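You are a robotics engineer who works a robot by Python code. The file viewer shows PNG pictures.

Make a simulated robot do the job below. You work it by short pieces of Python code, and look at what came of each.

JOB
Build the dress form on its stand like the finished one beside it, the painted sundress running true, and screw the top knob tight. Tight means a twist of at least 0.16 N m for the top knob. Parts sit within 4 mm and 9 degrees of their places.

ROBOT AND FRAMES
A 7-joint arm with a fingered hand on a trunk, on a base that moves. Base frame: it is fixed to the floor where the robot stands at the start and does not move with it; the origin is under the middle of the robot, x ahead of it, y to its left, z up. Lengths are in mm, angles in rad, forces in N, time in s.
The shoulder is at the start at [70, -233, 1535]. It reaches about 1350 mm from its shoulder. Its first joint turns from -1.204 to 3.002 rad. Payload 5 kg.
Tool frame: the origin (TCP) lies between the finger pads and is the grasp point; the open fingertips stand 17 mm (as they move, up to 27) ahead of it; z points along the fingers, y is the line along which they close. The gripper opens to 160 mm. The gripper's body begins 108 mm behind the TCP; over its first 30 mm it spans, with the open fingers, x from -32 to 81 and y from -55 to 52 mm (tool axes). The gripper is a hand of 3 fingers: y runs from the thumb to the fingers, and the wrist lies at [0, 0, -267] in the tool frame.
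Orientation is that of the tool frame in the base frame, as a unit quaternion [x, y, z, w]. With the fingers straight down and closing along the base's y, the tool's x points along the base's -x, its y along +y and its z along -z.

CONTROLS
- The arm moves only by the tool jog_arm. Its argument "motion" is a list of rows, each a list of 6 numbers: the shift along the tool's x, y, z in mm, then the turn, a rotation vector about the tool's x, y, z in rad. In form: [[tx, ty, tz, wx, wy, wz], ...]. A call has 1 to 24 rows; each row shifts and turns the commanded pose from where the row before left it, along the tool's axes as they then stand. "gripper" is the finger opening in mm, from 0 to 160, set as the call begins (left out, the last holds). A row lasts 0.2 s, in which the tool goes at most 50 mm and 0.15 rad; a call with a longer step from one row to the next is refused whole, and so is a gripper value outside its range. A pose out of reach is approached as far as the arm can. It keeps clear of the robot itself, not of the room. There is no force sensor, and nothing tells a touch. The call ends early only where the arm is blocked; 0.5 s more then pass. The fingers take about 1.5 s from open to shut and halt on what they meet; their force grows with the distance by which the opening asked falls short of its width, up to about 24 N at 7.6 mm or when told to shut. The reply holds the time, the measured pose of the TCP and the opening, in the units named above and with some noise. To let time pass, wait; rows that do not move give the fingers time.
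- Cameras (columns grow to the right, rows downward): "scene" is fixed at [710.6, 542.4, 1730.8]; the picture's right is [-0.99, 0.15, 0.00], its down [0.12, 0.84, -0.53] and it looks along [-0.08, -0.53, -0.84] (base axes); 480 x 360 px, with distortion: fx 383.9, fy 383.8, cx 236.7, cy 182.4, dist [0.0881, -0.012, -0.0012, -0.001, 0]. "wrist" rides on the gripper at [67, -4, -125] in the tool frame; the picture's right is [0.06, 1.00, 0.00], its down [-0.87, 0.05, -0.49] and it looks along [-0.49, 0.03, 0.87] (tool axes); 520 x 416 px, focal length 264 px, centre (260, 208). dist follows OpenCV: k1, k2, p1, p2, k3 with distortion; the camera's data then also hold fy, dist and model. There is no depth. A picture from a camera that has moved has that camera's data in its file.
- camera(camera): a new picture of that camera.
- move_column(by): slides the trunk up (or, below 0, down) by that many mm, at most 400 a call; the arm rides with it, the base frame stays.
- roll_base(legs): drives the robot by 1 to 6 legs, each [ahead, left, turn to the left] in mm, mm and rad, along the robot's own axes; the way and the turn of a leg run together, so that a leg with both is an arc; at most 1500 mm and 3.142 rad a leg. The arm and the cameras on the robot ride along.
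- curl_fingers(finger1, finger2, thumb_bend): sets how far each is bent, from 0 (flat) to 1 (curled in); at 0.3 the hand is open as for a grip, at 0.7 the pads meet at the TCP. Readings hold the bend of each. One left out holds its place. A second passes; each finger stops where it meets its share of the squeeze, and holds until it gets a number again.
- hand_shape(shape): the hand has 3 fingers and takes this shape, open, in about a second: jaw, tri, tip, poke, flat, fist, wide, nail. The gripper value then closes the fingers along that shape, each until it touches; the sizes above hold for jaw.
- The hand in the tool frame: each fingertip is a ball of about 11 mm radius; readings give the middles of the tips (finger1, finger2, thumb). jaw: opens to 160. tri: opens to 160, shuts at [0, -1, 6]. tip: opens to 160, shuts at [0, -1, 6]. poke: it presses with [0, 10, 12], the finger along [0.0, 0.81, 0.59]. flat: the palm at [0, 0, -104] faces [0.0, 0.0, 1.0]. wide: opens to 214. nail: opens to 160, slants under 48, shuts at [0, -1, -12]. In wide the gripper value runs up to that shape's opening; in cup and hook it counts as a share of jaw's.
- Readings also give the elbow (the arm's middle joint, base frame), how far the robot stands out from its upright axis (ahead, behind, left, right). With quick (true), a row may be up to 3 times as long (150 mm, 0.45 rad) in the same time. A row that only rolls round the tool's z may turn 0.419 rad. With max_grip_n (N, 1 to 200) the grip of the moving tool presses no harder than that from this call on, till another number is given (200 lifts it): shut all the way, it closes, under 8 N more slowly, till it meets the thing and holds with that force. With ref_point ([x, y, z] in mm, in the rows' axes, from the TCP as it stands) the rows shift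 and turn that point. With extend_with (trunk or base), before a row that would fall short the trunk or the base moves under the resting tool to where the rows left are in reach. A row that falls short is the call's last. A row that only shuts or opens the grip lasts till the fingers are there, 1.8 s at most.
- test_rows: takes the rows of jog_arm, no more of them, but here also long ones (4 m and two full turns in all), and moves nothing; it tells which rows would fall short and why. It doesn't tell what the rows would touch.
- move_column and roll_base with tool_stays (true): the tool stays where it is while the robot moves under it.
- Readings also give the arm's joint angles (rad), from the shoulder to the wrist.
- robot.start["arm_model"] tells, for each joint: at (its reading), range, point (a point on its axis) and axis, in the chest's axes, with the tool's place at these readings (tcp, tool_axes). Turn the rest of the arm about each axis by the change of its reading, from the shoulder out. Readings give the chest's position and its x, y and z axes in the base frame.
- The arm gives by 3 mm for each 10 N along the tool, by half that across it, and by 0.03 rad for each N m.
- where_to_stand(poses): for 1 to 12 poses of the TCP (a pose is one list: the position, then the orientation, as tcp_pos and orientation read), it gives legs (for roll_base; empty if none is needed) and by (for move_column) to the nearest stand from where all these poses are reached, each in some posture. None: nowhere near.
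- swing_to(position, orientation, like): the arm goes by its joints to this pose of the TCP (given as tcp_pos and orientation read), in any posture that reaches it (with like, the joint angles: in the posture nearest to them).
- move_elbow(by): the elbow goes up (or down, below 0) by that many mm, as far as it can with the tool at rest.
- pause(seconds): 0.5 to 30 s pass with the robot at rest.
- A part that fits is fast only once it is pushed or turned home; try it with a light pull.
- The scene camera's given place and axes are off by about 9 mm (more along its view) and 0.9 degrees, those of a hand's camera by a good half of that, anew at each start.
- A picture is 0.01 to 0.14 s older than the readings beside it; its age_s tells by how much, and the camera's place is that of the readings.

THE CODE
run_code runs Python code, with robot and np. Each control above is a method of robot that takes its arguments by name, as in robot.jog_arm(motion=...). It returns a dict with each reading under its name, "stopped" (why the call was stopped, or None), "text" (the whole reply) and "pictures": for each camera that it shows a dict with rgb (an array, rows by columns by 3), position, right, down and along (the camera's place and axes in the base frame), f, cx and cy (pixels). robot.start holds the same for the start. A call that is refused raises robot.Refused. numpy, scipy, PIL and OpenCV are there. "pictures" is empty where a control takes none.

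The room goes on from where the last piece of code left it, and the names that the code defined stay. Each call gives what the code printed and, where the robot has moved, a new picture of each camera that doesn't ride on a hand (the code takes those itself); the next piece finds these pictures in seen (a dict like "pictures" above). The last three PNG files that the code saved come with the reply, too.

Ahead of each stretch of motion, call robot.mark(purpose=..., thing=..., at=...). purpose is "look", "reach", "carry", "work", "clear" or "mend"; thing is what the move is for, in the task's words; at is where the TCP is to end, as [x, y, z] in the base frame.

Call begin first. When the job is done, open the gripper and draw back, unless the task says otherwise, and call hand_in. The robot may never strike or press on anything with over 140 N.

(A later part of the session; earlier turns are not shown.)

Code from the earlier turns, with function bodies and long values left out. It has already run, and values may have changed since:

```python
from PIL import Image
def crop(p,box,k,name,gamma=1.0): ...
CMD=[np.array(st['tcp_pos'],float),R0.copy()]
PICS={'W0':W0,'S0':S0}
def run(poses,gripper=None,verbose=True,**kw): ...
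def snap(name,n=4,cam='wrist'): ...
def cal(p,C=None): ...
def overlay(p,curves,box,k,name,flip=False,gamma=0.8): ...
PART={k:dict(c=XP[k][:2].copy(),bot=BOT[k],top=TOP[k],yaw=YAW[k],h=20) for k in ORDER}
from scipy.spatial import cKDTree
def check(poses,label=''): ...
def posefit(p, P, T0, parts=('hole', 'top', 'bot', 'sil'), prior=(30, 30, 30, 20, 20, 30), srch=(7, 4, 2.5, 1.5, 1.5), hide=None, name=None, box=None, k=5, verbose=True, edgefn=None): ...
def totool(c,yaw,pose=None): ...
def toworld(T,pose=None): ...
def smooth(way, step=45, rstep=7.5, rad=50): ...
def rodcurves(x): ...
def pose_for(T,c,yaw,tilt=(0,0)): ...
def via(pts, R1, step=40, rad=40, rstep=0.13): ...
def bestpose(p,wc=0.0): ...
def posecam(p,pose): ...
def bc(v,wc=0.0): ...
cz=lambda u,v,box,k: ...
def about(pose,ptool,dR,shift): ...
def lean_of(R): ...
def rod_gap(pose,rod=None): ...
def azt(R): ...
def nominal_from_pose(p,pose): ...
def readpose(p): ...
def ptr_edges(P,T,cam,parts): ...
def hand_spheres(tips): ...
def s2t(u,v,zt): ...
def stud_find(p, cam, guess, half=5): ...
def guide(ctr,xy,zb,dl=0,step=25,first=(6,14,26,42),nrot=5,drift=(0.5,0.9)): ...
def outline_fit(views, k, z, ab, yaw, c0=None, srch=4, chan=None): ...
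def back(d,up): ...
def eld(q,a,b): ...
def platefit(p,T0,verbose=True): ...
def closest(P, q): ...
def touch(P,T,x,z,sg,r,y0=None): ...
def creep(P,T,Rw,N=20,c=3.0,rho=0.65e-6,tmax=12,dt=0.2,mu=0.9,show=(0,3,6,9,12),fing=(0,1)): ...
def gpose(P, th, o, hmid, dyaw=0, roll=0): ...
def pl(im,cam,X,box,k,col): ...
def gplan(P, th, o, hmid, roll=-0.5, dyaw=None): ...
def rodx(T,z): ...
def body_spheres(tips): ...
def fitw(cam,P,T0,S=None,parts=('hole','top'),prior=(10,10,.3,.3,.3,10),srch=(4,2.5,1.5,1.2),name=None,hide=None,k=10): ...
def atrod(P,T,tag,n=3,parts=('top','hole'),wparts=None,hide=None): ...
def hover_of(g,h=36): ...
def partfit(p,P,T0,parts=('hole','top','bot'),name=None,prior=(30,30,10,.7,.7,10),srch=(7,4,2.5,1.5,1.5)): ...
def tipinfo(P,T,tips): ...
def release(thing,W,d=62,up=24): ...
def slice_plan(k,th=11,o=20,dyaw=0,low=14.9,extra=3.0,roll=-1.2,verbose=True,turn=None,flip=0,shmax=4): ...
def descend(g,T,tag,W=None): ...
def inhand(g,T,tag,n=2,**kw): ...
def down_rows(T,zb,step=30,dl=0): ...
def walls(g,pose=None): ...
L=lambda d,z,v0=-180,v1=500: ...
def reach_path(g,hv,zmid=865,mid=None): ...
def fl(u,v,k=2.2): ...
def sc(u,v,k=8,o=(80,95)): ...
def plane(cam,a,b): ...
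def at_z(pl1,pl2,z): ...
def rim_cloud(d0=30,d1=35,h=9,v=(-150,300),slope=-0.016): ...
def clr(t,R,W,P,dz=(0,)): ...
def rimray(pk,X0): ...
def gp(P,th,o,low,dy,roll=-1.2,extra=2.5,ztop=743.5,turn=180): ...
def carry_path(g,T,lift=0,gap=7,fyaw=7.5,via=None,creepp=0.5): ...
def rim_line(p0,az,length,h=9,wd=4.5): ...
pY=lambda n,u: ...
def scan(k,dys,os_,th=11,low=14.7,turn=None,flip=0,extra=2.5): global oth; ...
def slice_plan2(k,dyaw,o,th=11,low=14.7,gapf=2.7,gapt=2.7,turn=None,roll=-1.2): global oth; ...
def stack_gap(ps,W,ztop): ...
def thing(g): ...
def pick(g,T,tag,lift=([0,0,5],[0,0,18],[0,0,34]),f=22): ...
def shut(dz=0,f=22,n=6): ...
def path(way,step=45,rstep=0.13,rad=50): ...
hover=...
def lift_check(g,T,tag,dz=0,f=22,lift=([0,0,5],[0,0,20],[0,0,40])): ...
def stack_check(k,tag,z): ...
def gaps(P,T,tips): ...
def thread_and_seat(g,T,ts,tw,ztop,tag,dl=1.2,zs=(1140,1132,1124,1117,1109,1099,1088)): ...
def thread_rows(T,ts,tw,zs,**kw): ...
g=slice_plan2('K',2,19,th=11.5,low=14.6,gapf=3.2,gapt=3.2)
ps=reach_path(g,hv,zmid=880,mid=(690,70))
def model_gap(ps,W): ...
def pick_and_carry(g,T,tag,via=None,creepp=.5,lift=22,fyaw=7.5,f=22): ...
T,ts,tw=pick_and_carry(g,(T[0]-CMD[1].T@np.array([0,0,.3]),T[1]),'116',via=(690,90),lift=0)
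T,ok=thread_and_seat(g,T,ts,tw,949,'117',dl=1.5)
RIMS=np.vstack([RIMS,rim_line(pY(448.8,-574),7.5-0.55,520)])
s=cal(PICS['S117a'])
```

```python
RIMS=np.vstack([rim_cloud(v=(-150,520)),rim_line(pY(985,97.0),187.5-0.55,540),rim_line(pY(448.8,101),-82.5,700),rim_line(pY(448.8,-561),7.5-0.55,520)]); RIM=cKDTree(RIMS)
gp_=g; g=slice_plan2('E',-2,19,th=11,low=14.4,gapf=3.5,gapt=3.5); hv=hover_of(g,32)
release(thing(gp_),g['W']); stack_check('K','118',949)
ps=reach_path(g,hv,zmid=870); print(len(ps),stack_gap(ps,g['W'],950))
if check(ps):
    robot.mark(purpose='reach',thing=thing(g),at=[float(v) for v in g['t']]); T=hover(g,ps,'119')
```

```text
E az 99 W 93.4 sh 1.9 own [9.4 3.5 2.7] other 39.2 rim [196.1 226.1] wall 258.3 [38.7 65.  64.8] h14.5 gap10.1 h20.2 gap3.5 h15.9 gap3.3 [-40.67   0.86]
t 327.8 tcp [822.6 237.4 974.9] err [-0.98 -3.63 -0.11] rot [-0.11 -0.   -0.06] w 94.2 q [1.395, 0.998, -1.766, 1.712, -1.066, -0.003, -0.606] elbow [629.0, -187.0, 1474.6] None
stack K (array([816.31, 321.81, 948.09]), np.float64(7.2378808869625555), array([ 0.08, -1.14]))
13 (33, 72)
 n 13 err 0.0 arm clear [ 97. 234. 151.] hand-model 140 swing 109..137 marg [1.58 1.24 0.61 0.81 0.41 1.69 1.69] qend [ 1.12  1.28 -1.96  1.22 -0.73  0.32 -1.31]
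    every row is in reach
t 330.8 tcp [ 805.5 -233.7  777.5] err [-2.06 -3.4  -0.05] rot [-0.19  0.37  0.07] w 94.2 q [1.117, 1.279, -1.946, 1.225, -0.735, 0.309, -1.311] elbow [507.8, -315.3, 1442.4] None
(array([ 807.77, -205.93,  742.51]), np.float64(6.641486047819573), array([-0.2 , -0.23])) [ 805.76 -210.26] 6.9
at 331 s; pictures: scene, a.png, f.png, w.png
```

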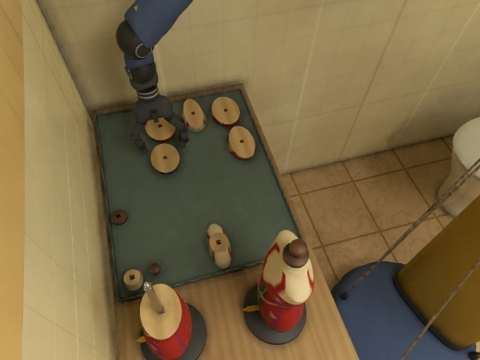

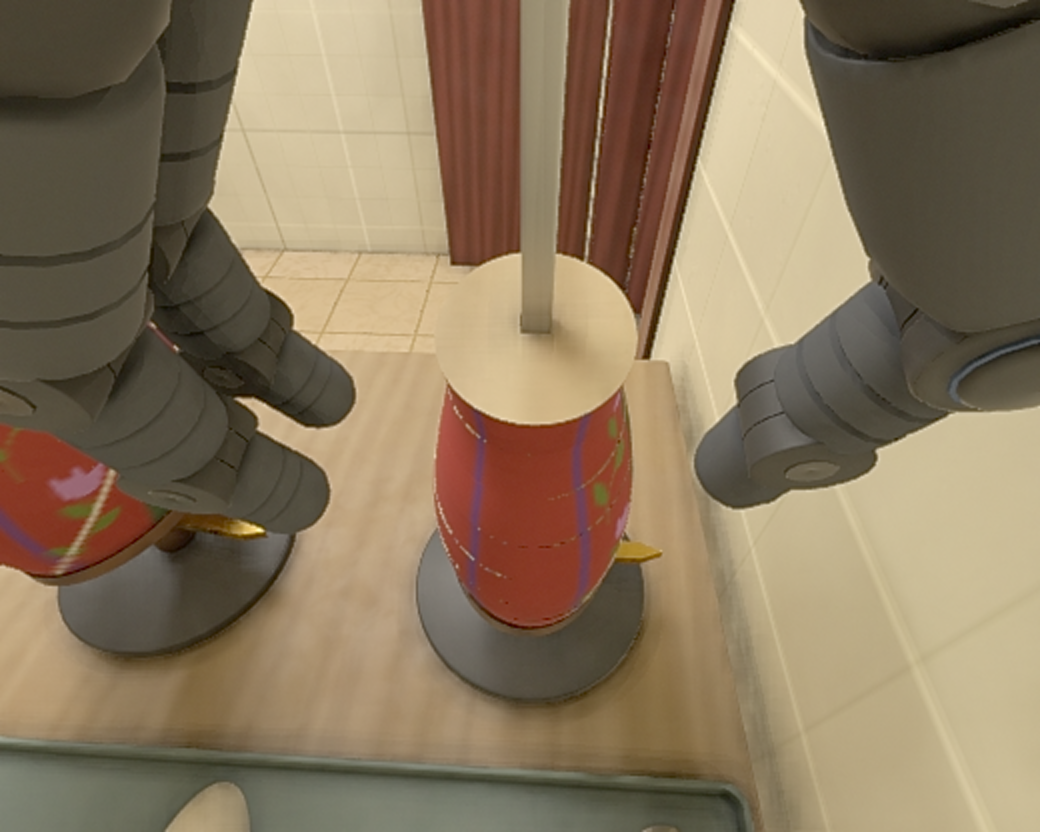

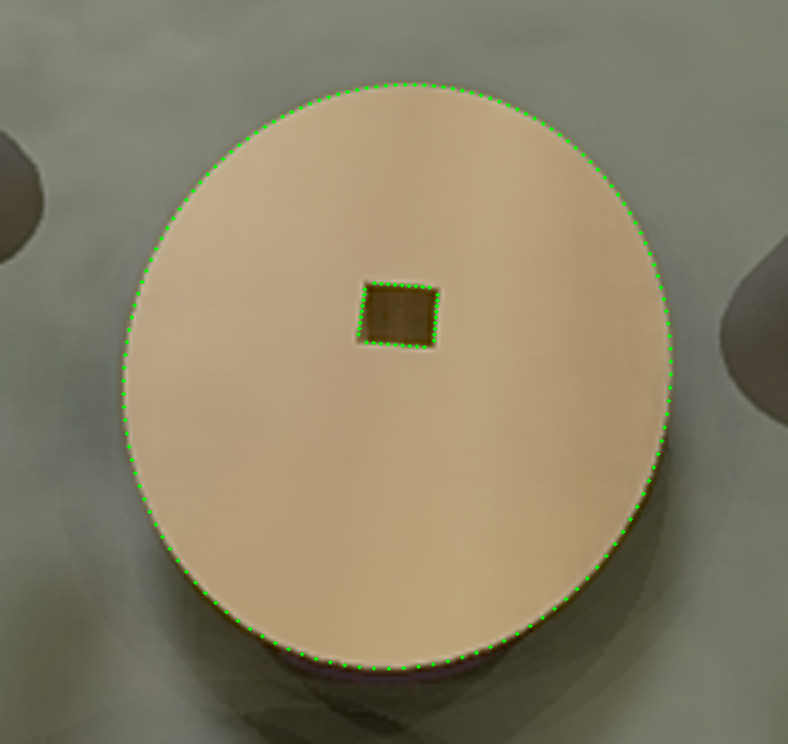

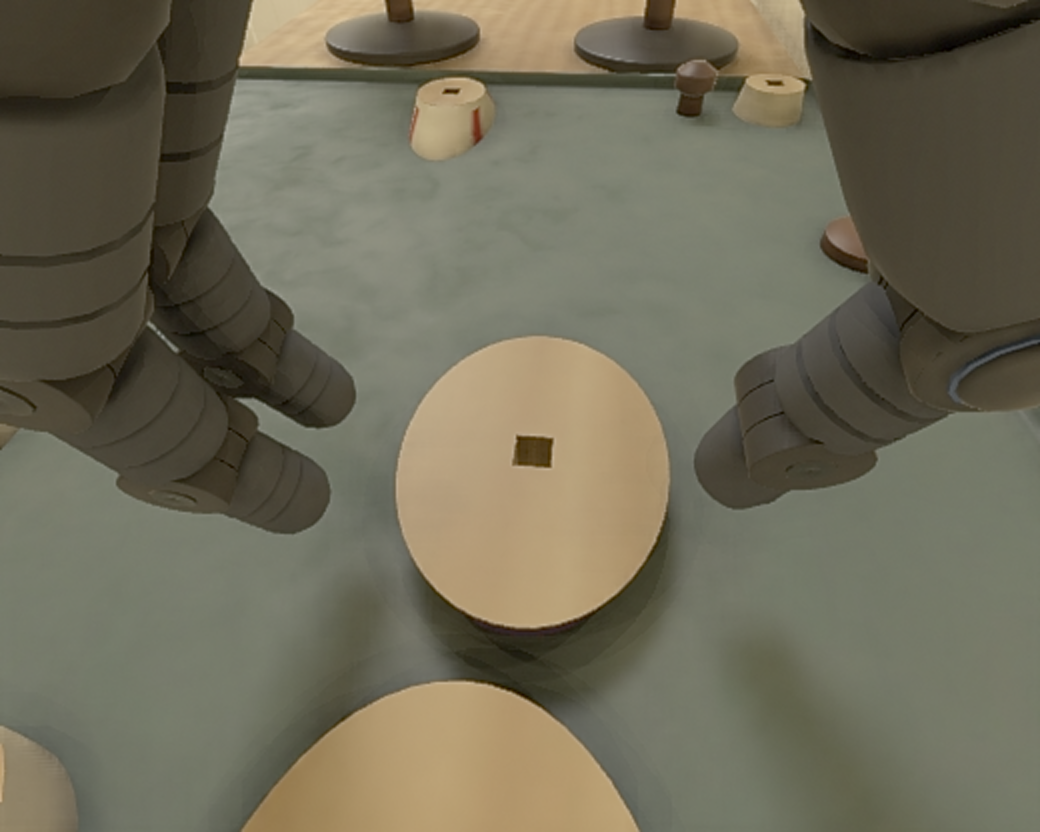

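```python
T,ts,tw=pick_and_carry(g,(T[0]-CMD[1].T@np.array([0,0,.2]),T[1]),'120',creepp=1.0)
```

```text
t 332.7 tcp [ 808.3 -228.6  746.9] err [-1.18 -2.62  2.05] rot [-0.28  0.32 -0.09] w 94.2 q [1.061, 1.23, -1.939, 1.166, -0.686, 0.325, -1.292] elbow [522.5, -297.9, 1416.4] None
dT [1.41 0.83 0.43] [ 0.17 -0.17 -0.35] h16.0 gap9.2 h21.1 gap2.5 h16.1 gap4.1
[-0.63 -1.41 -0.67]
t 334.8 tcp [ 808.3 -228.6  746.8] err [-1.18 -2.62  1.95] rot [-0.28  0.32 -0.09] w 74.9 q [1.061, 1.23, -1.939, 1.166, -0.686, 0.325, -1.292] elbow [522.5, -297.9, 1416.4] None
[[15.6, 43.2, 6.4], [-14.9, 50.9, 6.4], [0.1, -51.1, 4.3]]
T [-18.37  -1.37   5.41] turn [ 0.54  0.58 -0.19] h13.6 gap-3.0 h19.9 gap-3.4 h15.9 gap-4.0
carry n 18 rod gap 68.0 model gap 123.0 hand-wall 70 end [99.3 12.7]
model 165
 n 18 err 0.0 arm clear [ 84. 315. 263.] hand-model 153 swing 101..138 marg [1.36 1.23 0.63 0.68 0.12 1.68 1.7 ] qend [ 1.58  0.94 -1.65  1.79 -1.32  0.12 -0.49]
    every row is in reach
t 339.5 tcp [ 819.3  303.1 1145.5] err [ 1.4  -0.21  0.15] rot [-0.31  0.19 -0.04] w 74.6 q [1.66, 0.93, -1.798, 1.798, -1.232, 0.14, -0.469] elbow [652.5, -148.8, 1575.4] None
T [-19.1   -1.67   5.9 ] | cmd (array([ 816.16,  323.22, 1143.7 ]), np.float64(7.514769795094761), array([-0.3 , -0.71])) | read [ 816.98  322.83 1143.51] 7.5 [-0.25 -0.55]
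scene [ 818.37  321.67 1143.45] yaw 7.4 163 0.09 off rod: scene [1.02 0.57] read [-0.37  1.73]
[-42.31   2.58] h14.0 gap-2.5 h21.2 gap-3.4 h15.7 gap-4.1
at 340 s; pictures: scene, f.png, s.png
```

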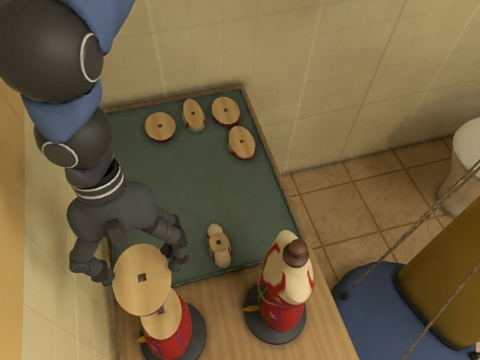

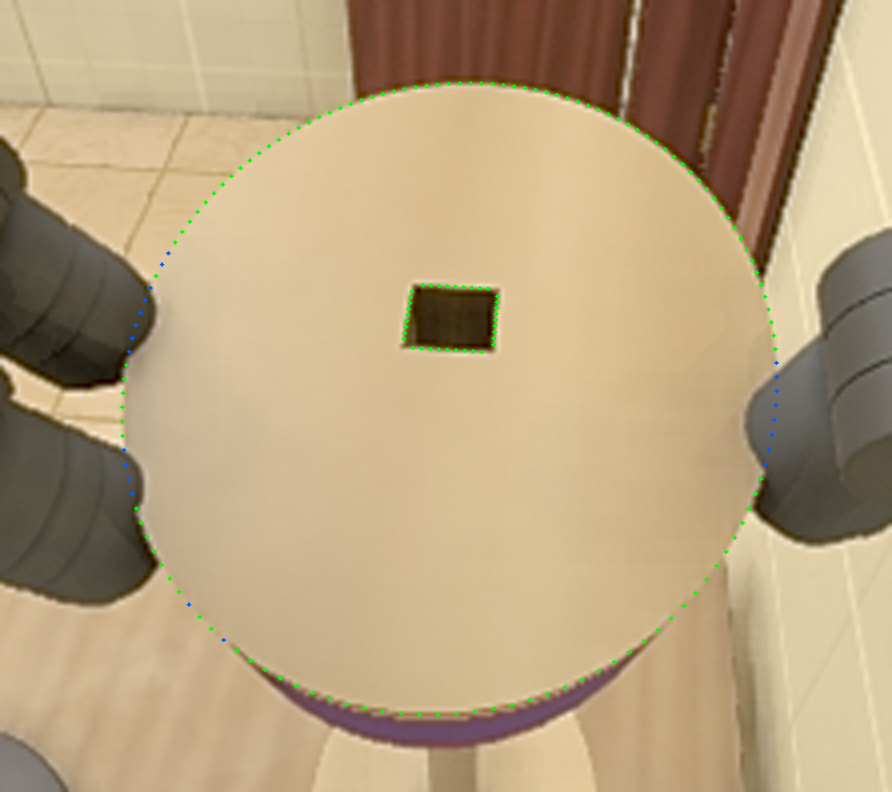

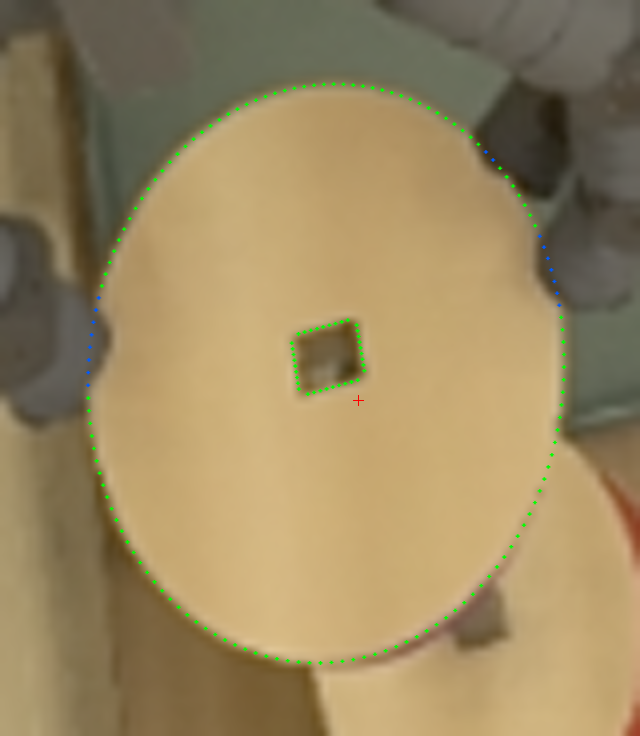

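```python
T,ok=thread_and_seat(g,T,ts,tw,968.7,'121',dl=1.6)
gp_=g; g=slice_plan2('B',-3,19,th=11,low=14.3,gapf=3.5,gapt=3.5); walls(g); hv=hover_of(g,32)
```

```text
t 341.9 tcp [ 818.3  302.2 1089.2] err [ 1.1  -0.66 -0.88] rot [ 0.08 -0.12 -0.18] w 74.5 q [1.588, 0.918, -1.812, 1.77, -1.182, 0.091, -0.492] elbow [655.8, -140.0, 1542.8] None
T [-19.18  -1.87   5.94] turn [ 0.93  1.31 -0.22] h14.5 gap-4.4 h21.2 gap-3.2 h15.7 gap-4.3
on rod: read [-0.32  1.54] scene [ 0.15 -0.36]
 n 7 err 0.0 arm clear [ 83. 212.  99.] hand-model 124 swing 108..111 marg [1.4  1.29 0.71 0.75 0.3  1.91 2.42] qend [ 1.44  0.89 -1.85  1.67 -1.02  0.04 -0.58]
    every row is in reach
t 343.6 tcp [816.6 300.5 971. ] err [-0.75 -2.61  0.15] rot [-0.16  0.14 -0.18] w 74.3 q [1.426, 0.89, -1.831, 1.672, -1.035, 0.028, -0.581] elbow [659.1, -129.3, 1484.8] None
T [-19.39  -2.21   5.84] turn [1.04 1.28 0.01] h12.6 gap-2.7 h21.1 gap-2.9 h15.5 gap-4.5
seat (array([816.6 , 320.79, 969.38]), np.float64(6.9831883601291755), array([ 0.24, -1.13]))
B az 103 W 103.8 sh 1.9 own [9.1 3.5 2.7] other 11.0 rim [60.  89.9] wall 270.9 [ 10.5  10.6 131.6] h14.5 gap9.9 h20.2 gap3.5 h15.7 gap3.3 [-40.67   0.79]
   right wall 20 far wall 143 tip centres to far wall [294. 296. 169.] right [117. 146. 143.]
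at 344 s; pictures: scene, f.png
```

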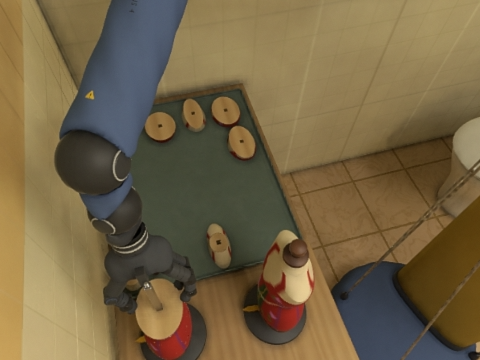

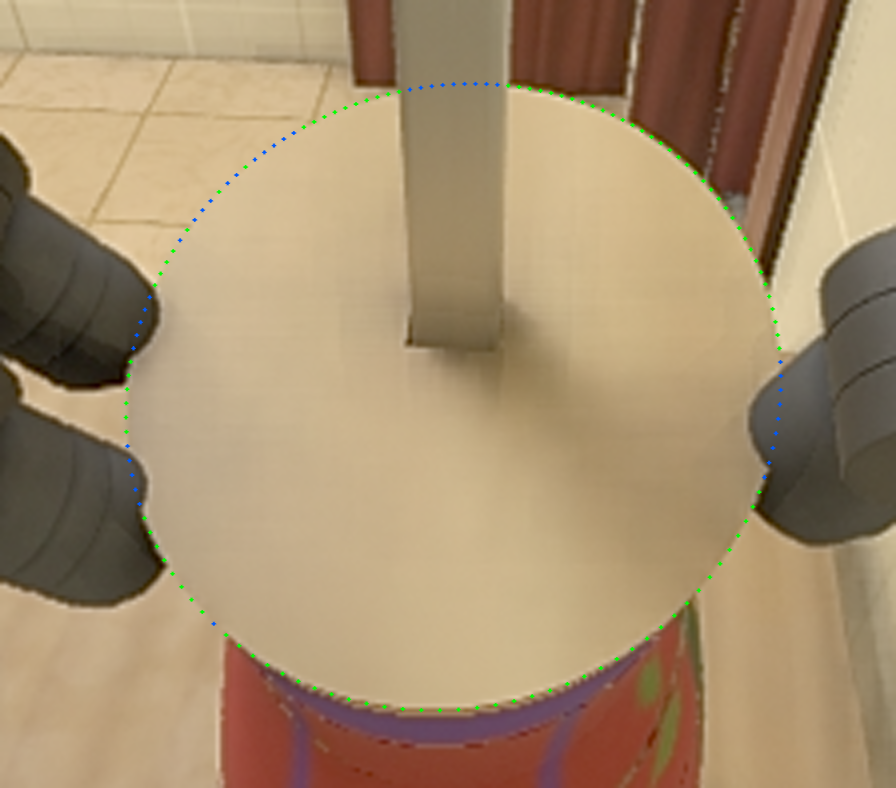

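```python
s=cal(PICS['S44']); t,R=bestpose(PICS['P44'])
cv=[(np.array([[x,-4,z] for z in(-110,-170)])@R.T+t,(0,255,0)) for x in(60,80,100)]+[(np.array([[x,-4,z] for x in(40,100)])@R.T+t,(255,0,0)) for z in(-110,-130,-150,-170)]
overlay(s,cv,(235,135,305,195),14,'s.png',gamma=.6)
# the side wall: its bright upright seam, from two cameras
Image.fromarray(crop(PICS['P67']['rgb'][::-1,::-1],(90,0,450,110),3,None,0.8)).save('a.png')
Image.fromarray(crop(PICS['P97']['rgb'][::-1,::-1],(240,0,440,130),5,None,0.8)).save('b.png')
```

```text
at 344 s; pictures: s.png, a.png, b.png
```

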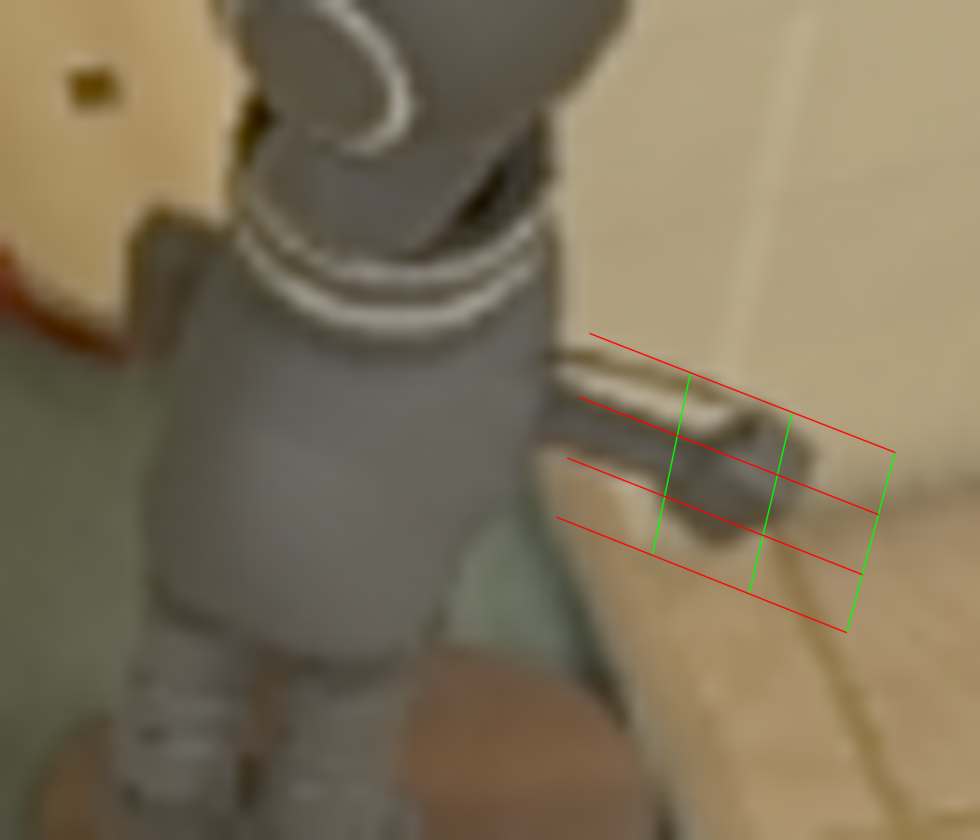

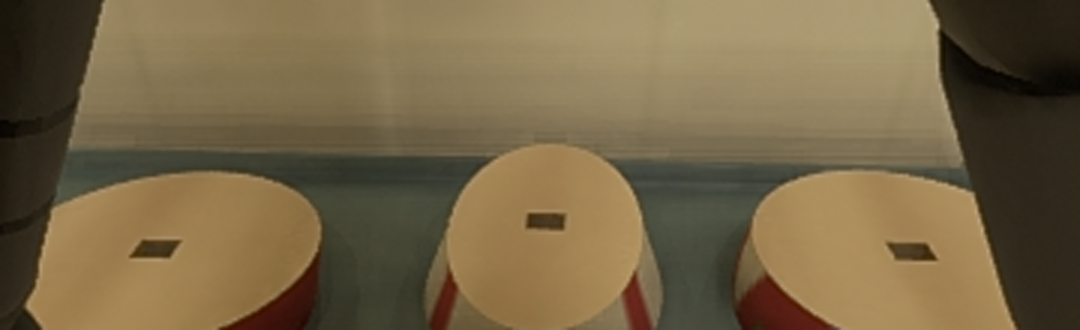

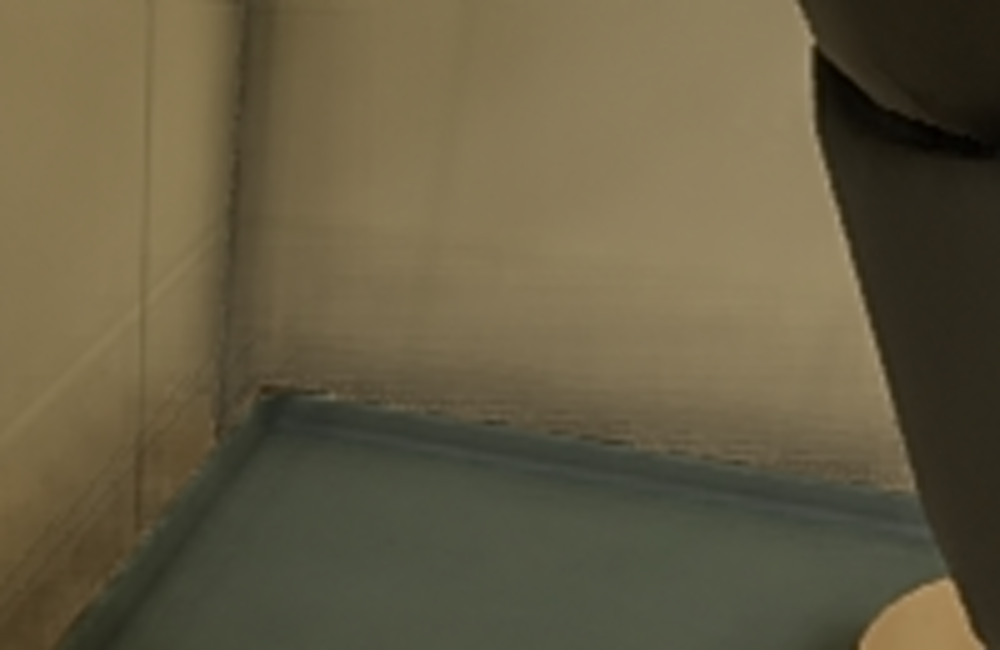

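```python
hv=hv+[1.5,3.5,0]
release(thing(gp_),g['W']); stack_check('E','122',968.5)
ps=reach_path(g,hv,zmid=880); print(len(ps),stack_gap(ps,g['W'],970))
if check(ps):
    robot.mark(purpose='reach',thing=thing(g),at=[float(v) for v in g['t']]); T=hover(g,ps,'123')
```

```text
t 346.3 tcp [826.5 238.5 995.3] err [-0.64 -3.39  0.45] rot [-0.07  0.22 -0.09] w 103.6 q [1.452, 0.988, -1.822, 1.695, -1.07, 0.061, -0.651] elbow [632.1, -177.9, 1496.2] None
stack E (array([816.11, 322.69, 969.43]), np.float64(6.968865691490324), array([-0.  , -0.36]))
16 (36, 73)
 n 16 err 0.0 arm clear [ 32. 255. 167.] hand-model 145 swing 110..149 marg [1.52 1.23 0.5  0.82 0.41 1.43 1.49] qend [ 1.09  1.23 -2.06  0.91 -0.67  0.57 -1.5 ]
    every row is in reach
t 350.6 tcp [ 818.  -361.2  778.4] err [-0.09 -0.12  0.96] rot [-0.21  0.27 -0.13] w 103.7 q [1.089, 1.243, -2.028, 0.929, -0.71, 0.541, -1.515] elbow [516.6, -304.4, 1426.9] None
(array([ 813.71, -343.46,  742.56]), np.float64(9.337421540939317), array([-0.14, -0.53])) [ 813.57 -344.68] 9.6
at 351 s; pictures: scene, a.png, f.png, w.png
```

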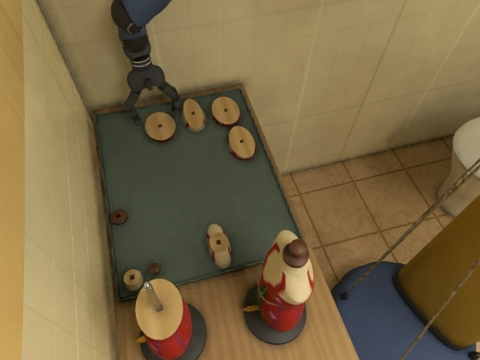

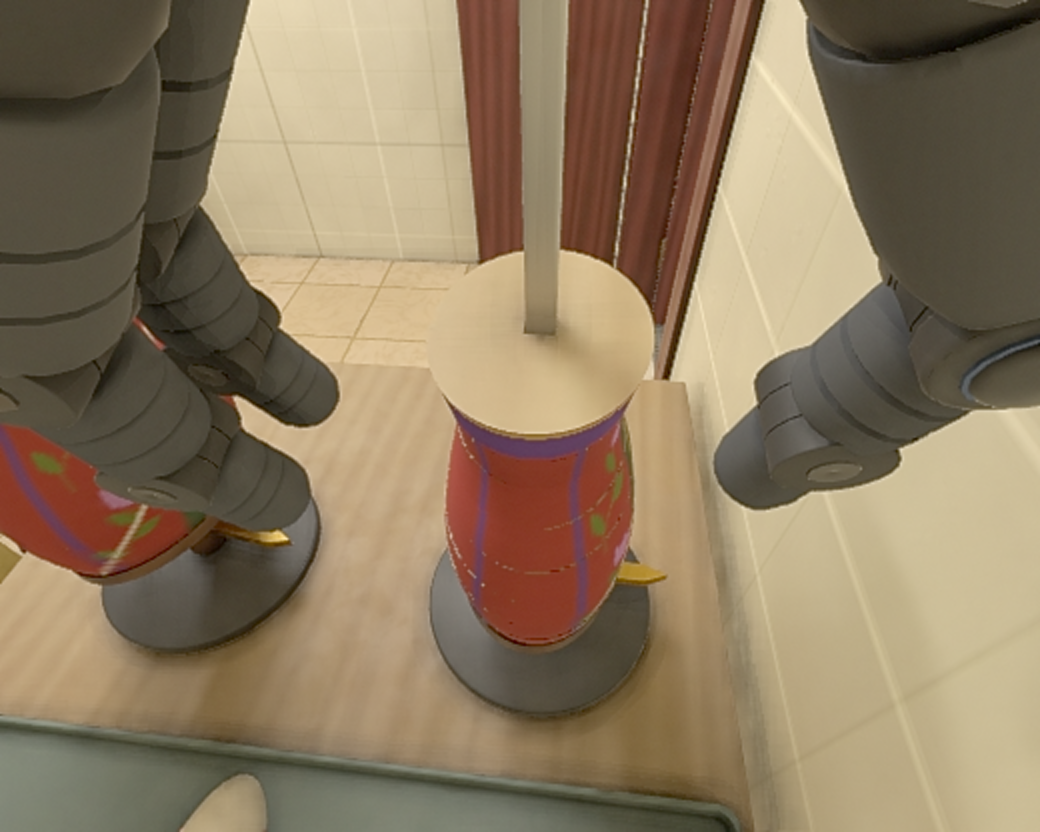

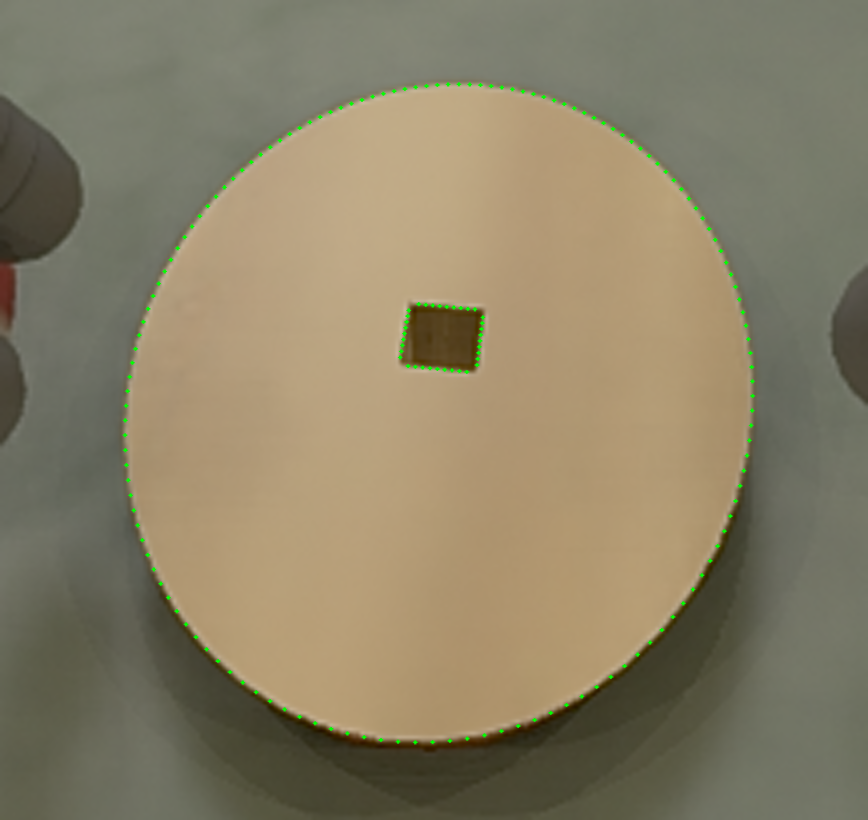

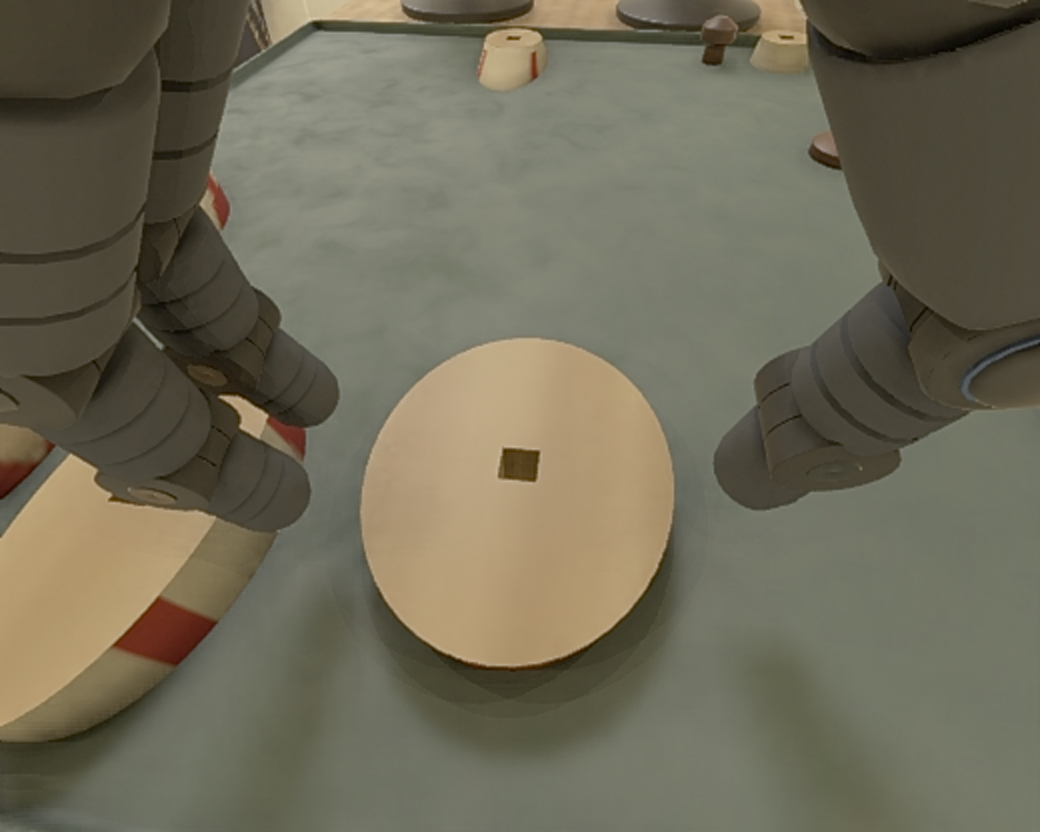

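```python
import inspect
print({k:(np.round(v,2) if isinstance(v,(np.ndarray,float)) else v) for k,v in g.items() if k not in ('P',)})
print(T[0],azt(CMD[1]),CMD[0])
print(PART.keys())
```

```text
{'k': 'B', 'T': (array([-19.34,  -1.5 ,   5.71]), array([[ 0.05, -0.98, -0.19],
       [-1.  , -0.06,  0.02],
       [-0.03,  0.19, -0.98]])), 't': array([ 816.59, -364.58,  745.44]), 'R': array([[ 0.21, -0.97, -0.06],
       [-0.96, -0.22,  0.18],
       [-0.19,  0.02, -0.98]]), 'W': np.float64(103.78), 'w': np.float64(93.06), 'yaw': np.float64(9.6), 'parts': ('hole', 'top')}
[-11.26  -0.34  37.22] (np.float64(102.6), np.float64(11.064459484280977)) [ 818.09 -361.08  777.44]
dict_keys(['F', 'A', 'L', 'H', 'J', 'I', 'K', 'E', 'B', 'D', 'G', 'C', 'M', 'N', 'plate', 'sp1', 'sp2', 'cap', 'knob', 'ptr'])
at 351 s; pictures: none, as the robot has not moved
```

```python
T,ts,tw=pick_and_carry(g,(T[0]-CMD[1].T@np.array([0,0,.2]),T[1]),'124',creepp=1.0)
print(T,ts,tw)
```

```text
t 352.8 tcp [ 815.2 -366.3  747.2] err [-1.45 -2.94  2.4 ] rot [-0.21  0.27  0.13] w 103.7 q [1.016, 1.197, -2.016, 0.857, -0.654, 0.576, -1.496] elbow [526.5, -289.6, 1403.1] None
dT [-0.82 -1.52  1.31] [ 0.25 -0.46  0.34] h17.1 gap10.6 h21.9 gap4.7 h17.2 gap1.9
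[ 1.23  1.36 -1.16]
t 354.5 tcp [ 813.7 -365.1  744.7] err [-2.95 -1.74  1.06] rot [-0.21  0.29 -0.03] w 85.1 q [1.012, 1.197, -2.016, 0.857, -0.653, 0.576, -1.496] elbow [526.5, -289.6, 1403.1] None
[[15.4, 47.1, 6.2], [-15.2, 55.5, 5.7], [-0.4, -57.0, 4.8]]
T [-21.36  -1.9    6.18] turn [ 0.33 -0.31  0.49] h14.4 gap-3.1 h20.7 gap-3.4 h16.1 gap-3.2
carry n 21 rod gap 100.0 model gap 119.0 hand-wall 18 end [101.   11.8]
model 162
 n 21 err 0.0 arm clear [ 31. 315. 265.] hand-model 153 swing 102..150 marg [1.33 1.17 0.55 0.68 0.12 1.43 1.49] qend [ 1.61  0.94 -1.7   1.8  -1.31  0.12 -0.51]
    every row is in reach
t 359.2 tcp [ 819.1  300.2 1146.2] err [ 0.57 -0.07  0.41] rot [-0.45  0.58  0.04] w 83.3 q [1.712, 0.922, -1.834, 1.805, -1.246, 0.166, -0.485] elbow [653.4, -144.3, 1571.3] None
T [-22.84  -2.03   6.37] | cmd (array([ 815.86,  323.86, 1144.14]), np.float64(8.185563316104508), array([-0.69, -0.36])) | read [ 816.2   324.09 1144.28] 8.2 [-0.4  -0.13]
scene [ 816.37  322.56 1144.22] yaw 7.9 159 0.11 off rod: scene [-0.98  1.46] read [-1.15  2.99]
[-45.27   2.22] h14.7 gap-3.3 h21.3 gap-3.1 h14.6 gap-3.8
(array([-22.84,  -2.03,   6.37]), array([[ 0.05, -0.98, -0.2 ],
       [-1.  , -0.05,  0.04],
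       [-0.05,  0.2 , -0.98]])) [ 816.37  322.56 1144.22] [ 816.2   324.09 1144.28]
at 359 s; pictures: scene, f.png, s.png
```

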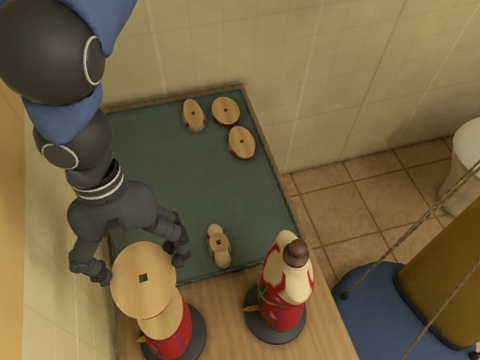

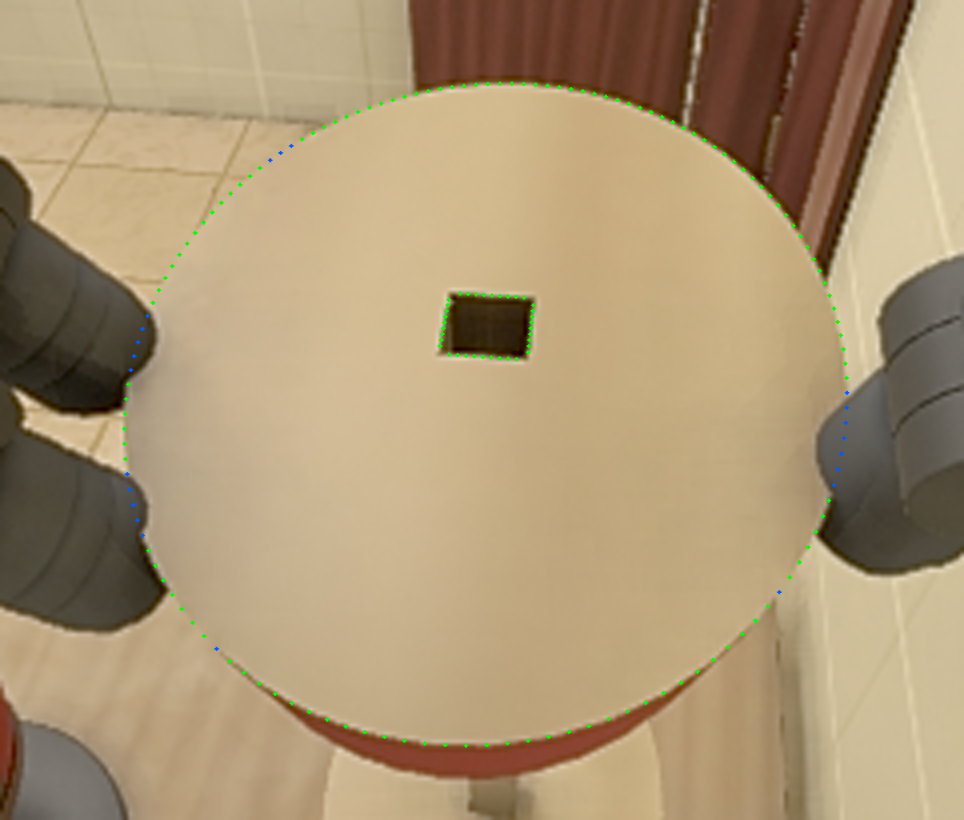

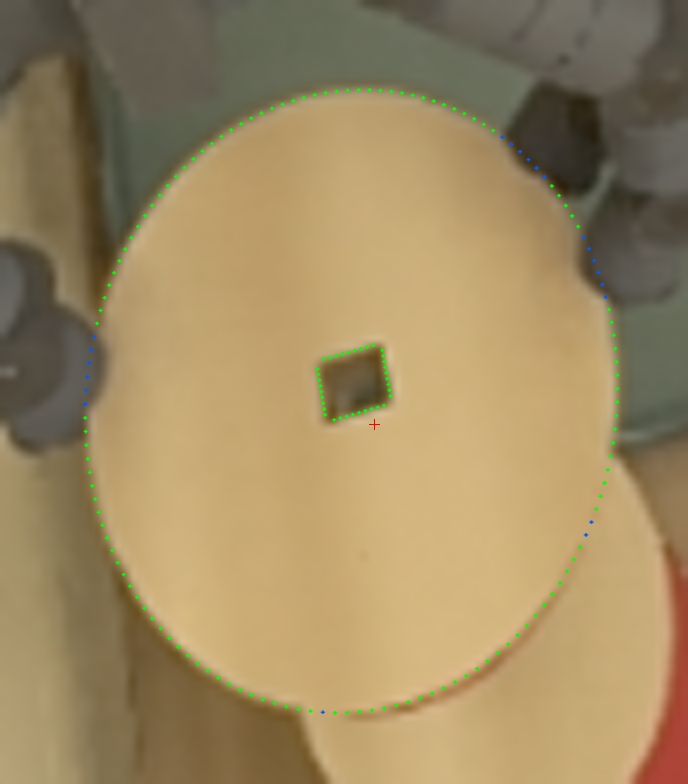

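```python
T,ok=thread_and_seat(g,T,ts,tw,988.7,'125',dl=1.6); print(ok)
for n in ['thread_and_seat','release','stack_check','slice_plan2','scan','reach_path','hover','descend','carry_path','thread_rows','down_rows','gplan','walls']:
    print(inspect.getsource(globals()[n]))
```

```text
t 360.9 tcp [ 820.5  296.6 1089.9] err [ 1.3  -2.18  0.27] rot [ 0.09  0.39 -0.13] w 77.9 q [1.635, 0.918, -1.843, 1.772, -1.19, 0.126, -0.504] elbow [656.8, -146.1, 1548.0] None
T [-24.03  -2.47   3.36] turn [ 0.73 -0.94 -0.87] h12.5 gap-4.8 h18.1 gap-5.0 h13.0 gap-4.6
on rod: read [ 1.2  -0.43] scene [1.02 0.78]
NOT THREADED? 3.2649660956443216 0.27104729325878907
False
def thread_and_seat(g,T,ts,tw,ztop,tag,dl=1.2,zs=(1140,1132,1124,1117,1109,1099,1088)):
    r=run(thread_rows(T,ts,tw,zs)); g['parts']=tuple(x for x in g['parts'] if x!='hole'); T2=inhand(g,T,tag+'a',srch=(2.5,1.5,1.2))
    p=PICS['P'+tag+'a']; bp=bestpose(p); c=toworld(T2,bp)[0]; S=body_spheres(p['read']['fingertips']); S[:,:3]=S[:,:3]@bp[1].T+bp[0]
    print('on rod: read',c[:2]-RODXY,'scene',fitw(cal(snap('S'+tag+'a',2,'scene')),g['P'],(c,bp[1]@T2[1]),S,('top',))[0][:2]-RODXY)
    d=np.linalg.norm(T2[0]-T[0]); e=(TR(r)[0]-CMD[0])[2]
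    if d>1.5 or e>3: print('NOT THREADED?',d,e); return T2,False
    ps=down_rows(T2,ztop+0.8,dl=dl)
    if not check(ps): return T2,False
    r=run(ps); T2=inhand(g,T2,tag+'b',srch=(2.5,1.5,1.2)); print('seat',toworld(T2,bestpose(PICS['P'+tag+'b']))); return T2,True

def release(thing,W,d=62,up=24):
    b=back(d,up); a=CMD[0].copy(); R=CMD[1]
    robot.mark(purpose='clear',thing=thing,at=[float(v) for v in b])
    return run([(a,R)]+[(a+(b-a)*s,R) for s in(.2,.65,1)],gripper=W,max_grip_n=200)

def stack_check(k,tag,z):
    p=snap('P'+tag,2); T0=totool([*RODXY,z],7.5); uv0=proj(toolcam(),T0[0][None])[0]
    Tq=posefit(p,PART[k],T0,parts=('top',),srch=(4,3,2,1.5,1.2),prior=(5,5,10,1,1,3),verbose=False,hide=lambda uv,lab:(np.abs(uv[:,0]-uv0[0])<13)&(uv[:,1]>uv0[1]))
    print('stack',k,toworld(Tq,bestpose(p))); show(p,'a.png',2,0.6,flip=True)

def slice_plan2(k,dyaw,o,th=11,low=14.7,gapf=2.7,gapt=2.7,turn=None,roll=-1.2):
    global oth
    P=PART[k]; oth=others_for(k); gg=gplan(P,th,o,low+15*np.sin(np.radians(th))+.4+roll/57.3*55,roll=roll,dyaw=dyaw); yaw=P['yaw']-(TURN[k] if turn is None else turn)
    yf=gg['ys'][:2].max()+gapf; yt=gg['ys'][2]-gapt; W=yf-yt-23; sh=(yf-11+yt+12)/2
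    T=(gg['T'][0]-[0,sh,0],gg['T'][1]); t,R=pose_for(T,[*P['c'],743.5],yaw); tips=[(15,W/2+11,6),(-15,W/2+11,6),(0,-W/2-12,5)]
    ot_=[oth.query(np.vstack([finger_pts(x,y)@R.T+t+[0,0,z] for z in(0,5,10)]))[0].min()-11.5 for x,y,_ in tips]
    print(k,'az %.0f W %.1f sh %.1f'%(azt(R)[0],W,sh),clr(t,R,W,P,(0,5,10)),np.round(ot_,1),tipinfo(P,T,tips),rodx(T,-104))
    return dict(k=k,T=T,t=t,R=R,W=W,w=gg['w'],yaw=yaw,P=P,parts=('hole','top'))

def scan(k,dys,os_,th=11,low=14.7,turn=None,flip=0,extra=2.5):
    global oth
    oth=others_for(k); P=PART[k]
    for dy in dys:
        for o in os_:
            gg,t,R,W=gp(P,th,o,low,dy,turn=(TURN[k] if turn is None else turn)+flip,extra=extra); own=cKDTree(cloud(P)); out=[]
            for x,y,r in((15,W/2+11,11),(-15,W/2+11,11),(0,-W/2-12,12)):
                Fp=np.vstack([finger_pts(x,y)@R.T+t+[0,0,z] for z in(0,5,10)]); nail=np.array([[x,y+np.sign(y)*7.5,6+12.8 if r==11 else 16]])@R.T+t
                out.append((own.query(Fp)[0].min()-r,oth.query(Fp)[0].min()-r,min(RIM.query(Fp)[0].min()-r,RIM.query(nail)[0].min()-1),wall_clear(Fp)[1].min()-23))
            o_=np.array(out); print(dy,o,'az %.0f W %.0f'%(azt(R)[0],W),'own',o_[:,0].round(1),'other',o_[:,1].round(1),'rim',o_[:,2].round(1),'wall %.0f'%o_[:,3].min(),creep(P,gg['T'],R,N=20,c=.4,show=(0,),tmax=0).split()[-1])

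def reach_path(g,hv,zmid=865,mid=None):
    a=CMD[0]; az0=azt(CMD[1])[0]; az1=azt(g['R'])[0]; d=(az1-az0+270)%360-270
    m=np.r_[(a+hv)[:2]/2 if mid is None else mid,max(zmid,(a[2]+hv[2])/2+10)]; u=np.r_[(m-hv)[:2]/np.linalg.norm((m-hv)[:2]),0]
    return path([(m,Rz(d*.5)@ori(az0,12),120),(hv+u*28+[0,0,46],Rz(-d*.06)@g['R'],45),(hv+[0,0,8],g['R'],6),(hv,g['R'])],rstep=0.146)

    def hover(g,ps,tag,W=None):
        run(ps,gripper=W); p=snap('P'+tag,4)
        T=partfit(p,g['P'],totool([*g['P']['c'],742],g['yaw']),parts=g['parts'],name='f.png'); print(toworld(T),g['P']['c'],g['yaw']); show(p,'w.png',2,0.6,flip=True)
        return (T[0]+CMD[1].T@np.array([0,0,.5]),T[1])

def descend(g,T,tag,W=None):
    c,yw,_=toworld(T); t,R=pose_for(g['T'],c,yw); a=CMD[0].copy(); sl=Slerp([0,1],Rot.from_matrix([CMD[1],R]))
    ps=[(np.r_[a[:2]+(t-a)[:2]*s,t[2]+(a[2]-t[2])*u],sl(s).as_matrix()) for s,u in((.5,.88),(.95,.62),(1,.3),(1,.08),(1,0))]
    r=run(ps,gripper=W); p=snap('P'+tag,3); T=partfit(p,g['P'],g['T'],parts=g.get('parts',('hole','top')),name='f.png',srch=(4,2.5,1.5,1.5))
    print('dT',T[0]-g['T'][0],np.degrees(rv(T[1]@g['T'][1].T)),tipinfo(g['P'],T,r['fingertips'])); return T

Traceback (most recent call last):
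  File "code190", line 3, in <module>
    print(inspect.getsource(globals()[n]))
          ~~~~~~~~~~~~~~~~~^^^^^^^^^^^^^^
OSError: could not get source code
at 361 s; pictures: scene, f.png
```

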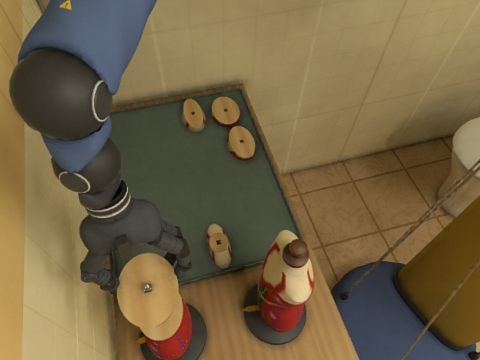

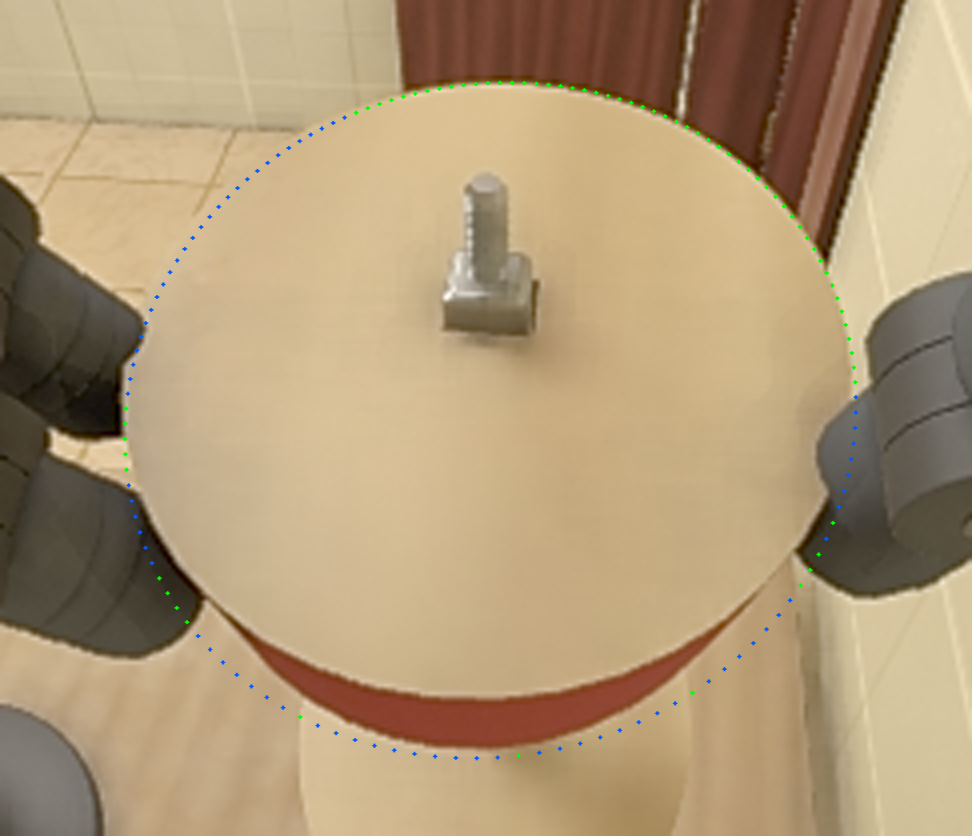

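```python
p=snap('P125x',3)
T0=(T[0]+np.array([-6,0,0]),T[1])
T2=partfit(p,g['P'],T0,parts=('top',),name='f.png',srch=(10,6,4,2,1.5,1.5))
print(T2[0],toworld(T2,bestpose(p)),toworld(T2),tipinfo(g['P'],T2,p['read']['fingertips']))
```

```text
[-27.95  -1.7    2.21] (array([ 817.21,  324.09, 1093.28]), np.float64(9.817306714572016), array([-0. ,  2.4])) (array([ 815.89,  326.47, 1092.96]), np.float64(9.909824051517653), array([-0.21,  2.45])) h7.7 gap-2.6 h15.3 gap-4.5 h9.4 gap-2.4
at 361 s; pictures: f.png
```

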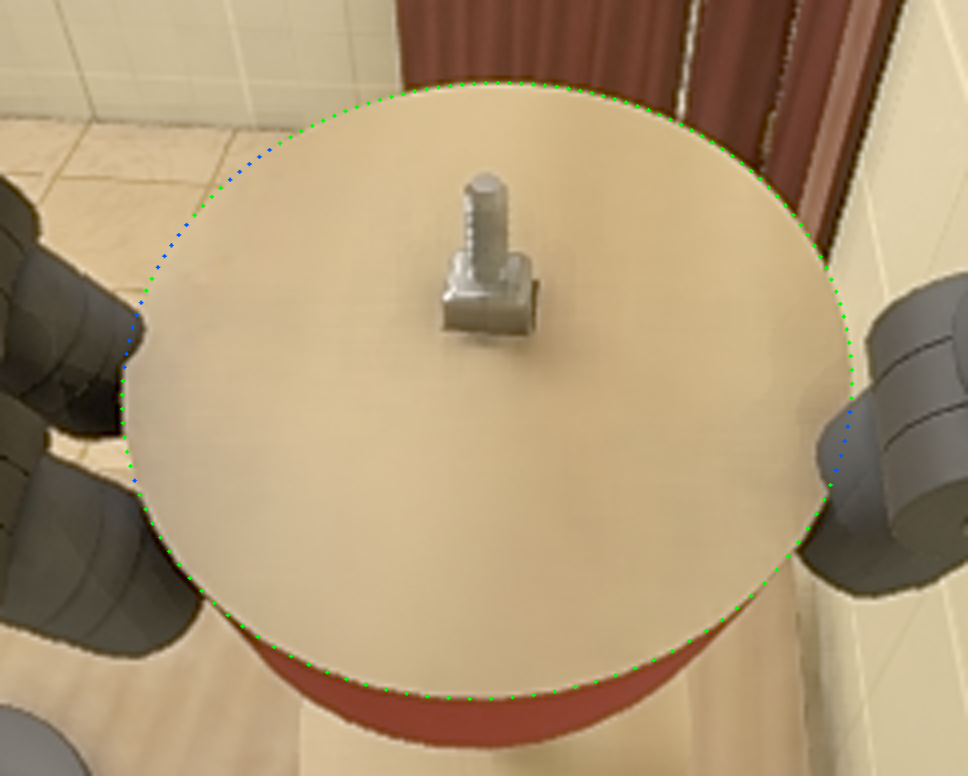

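```python
ps=down_rows(T2,988.7+0.8,dl=2.0); ps=[(t+np.array([.5,-1.,0]),R) for t,R in ps]
print(stack_gap(ps,78,969))
if check(ps):
    r=run(ps); T=inhand(g,T2,'125b',srch=(8,5,2.5,1.5,1.2)); print('seat',toworld(T,bestpose(PICS['P125b'])))
```

```text
(-4, -3)
 n 6 err 0.0 arm clear [ 80. 225. 116.] hand-model 126 swing 109..111 marg [1.35 1.3  0.69 0.75 0.3  1.89 2.42] qend [ 1.5   0.9  -1.88  1.7  -1.04  0.07 -0.58]
    every row is in reach
t 362.6 tcp [818.9 295.5 985.8] err [-0.89 -2.66  0.6 ] rot [-0.11  0.37 -0.23] w 76.9 q [1.499, 0.899, -1.883, 1.695, -1.038, 0.068, -0.576] elbow [663.6, -133.4, 1495.6] None
T [-29.22  -2.14   1.62] turn [ 0.59  3.19 -1.77] h6.4 gap-2.2 h14.7 gap-3.8 h9.3 gap-3.6
seat (array([816.52, 324.34, 990.52]), np.float64(8.856539331858436), array([0.07, 0.71]))
at 363 s; pictures: scene, f.png
```

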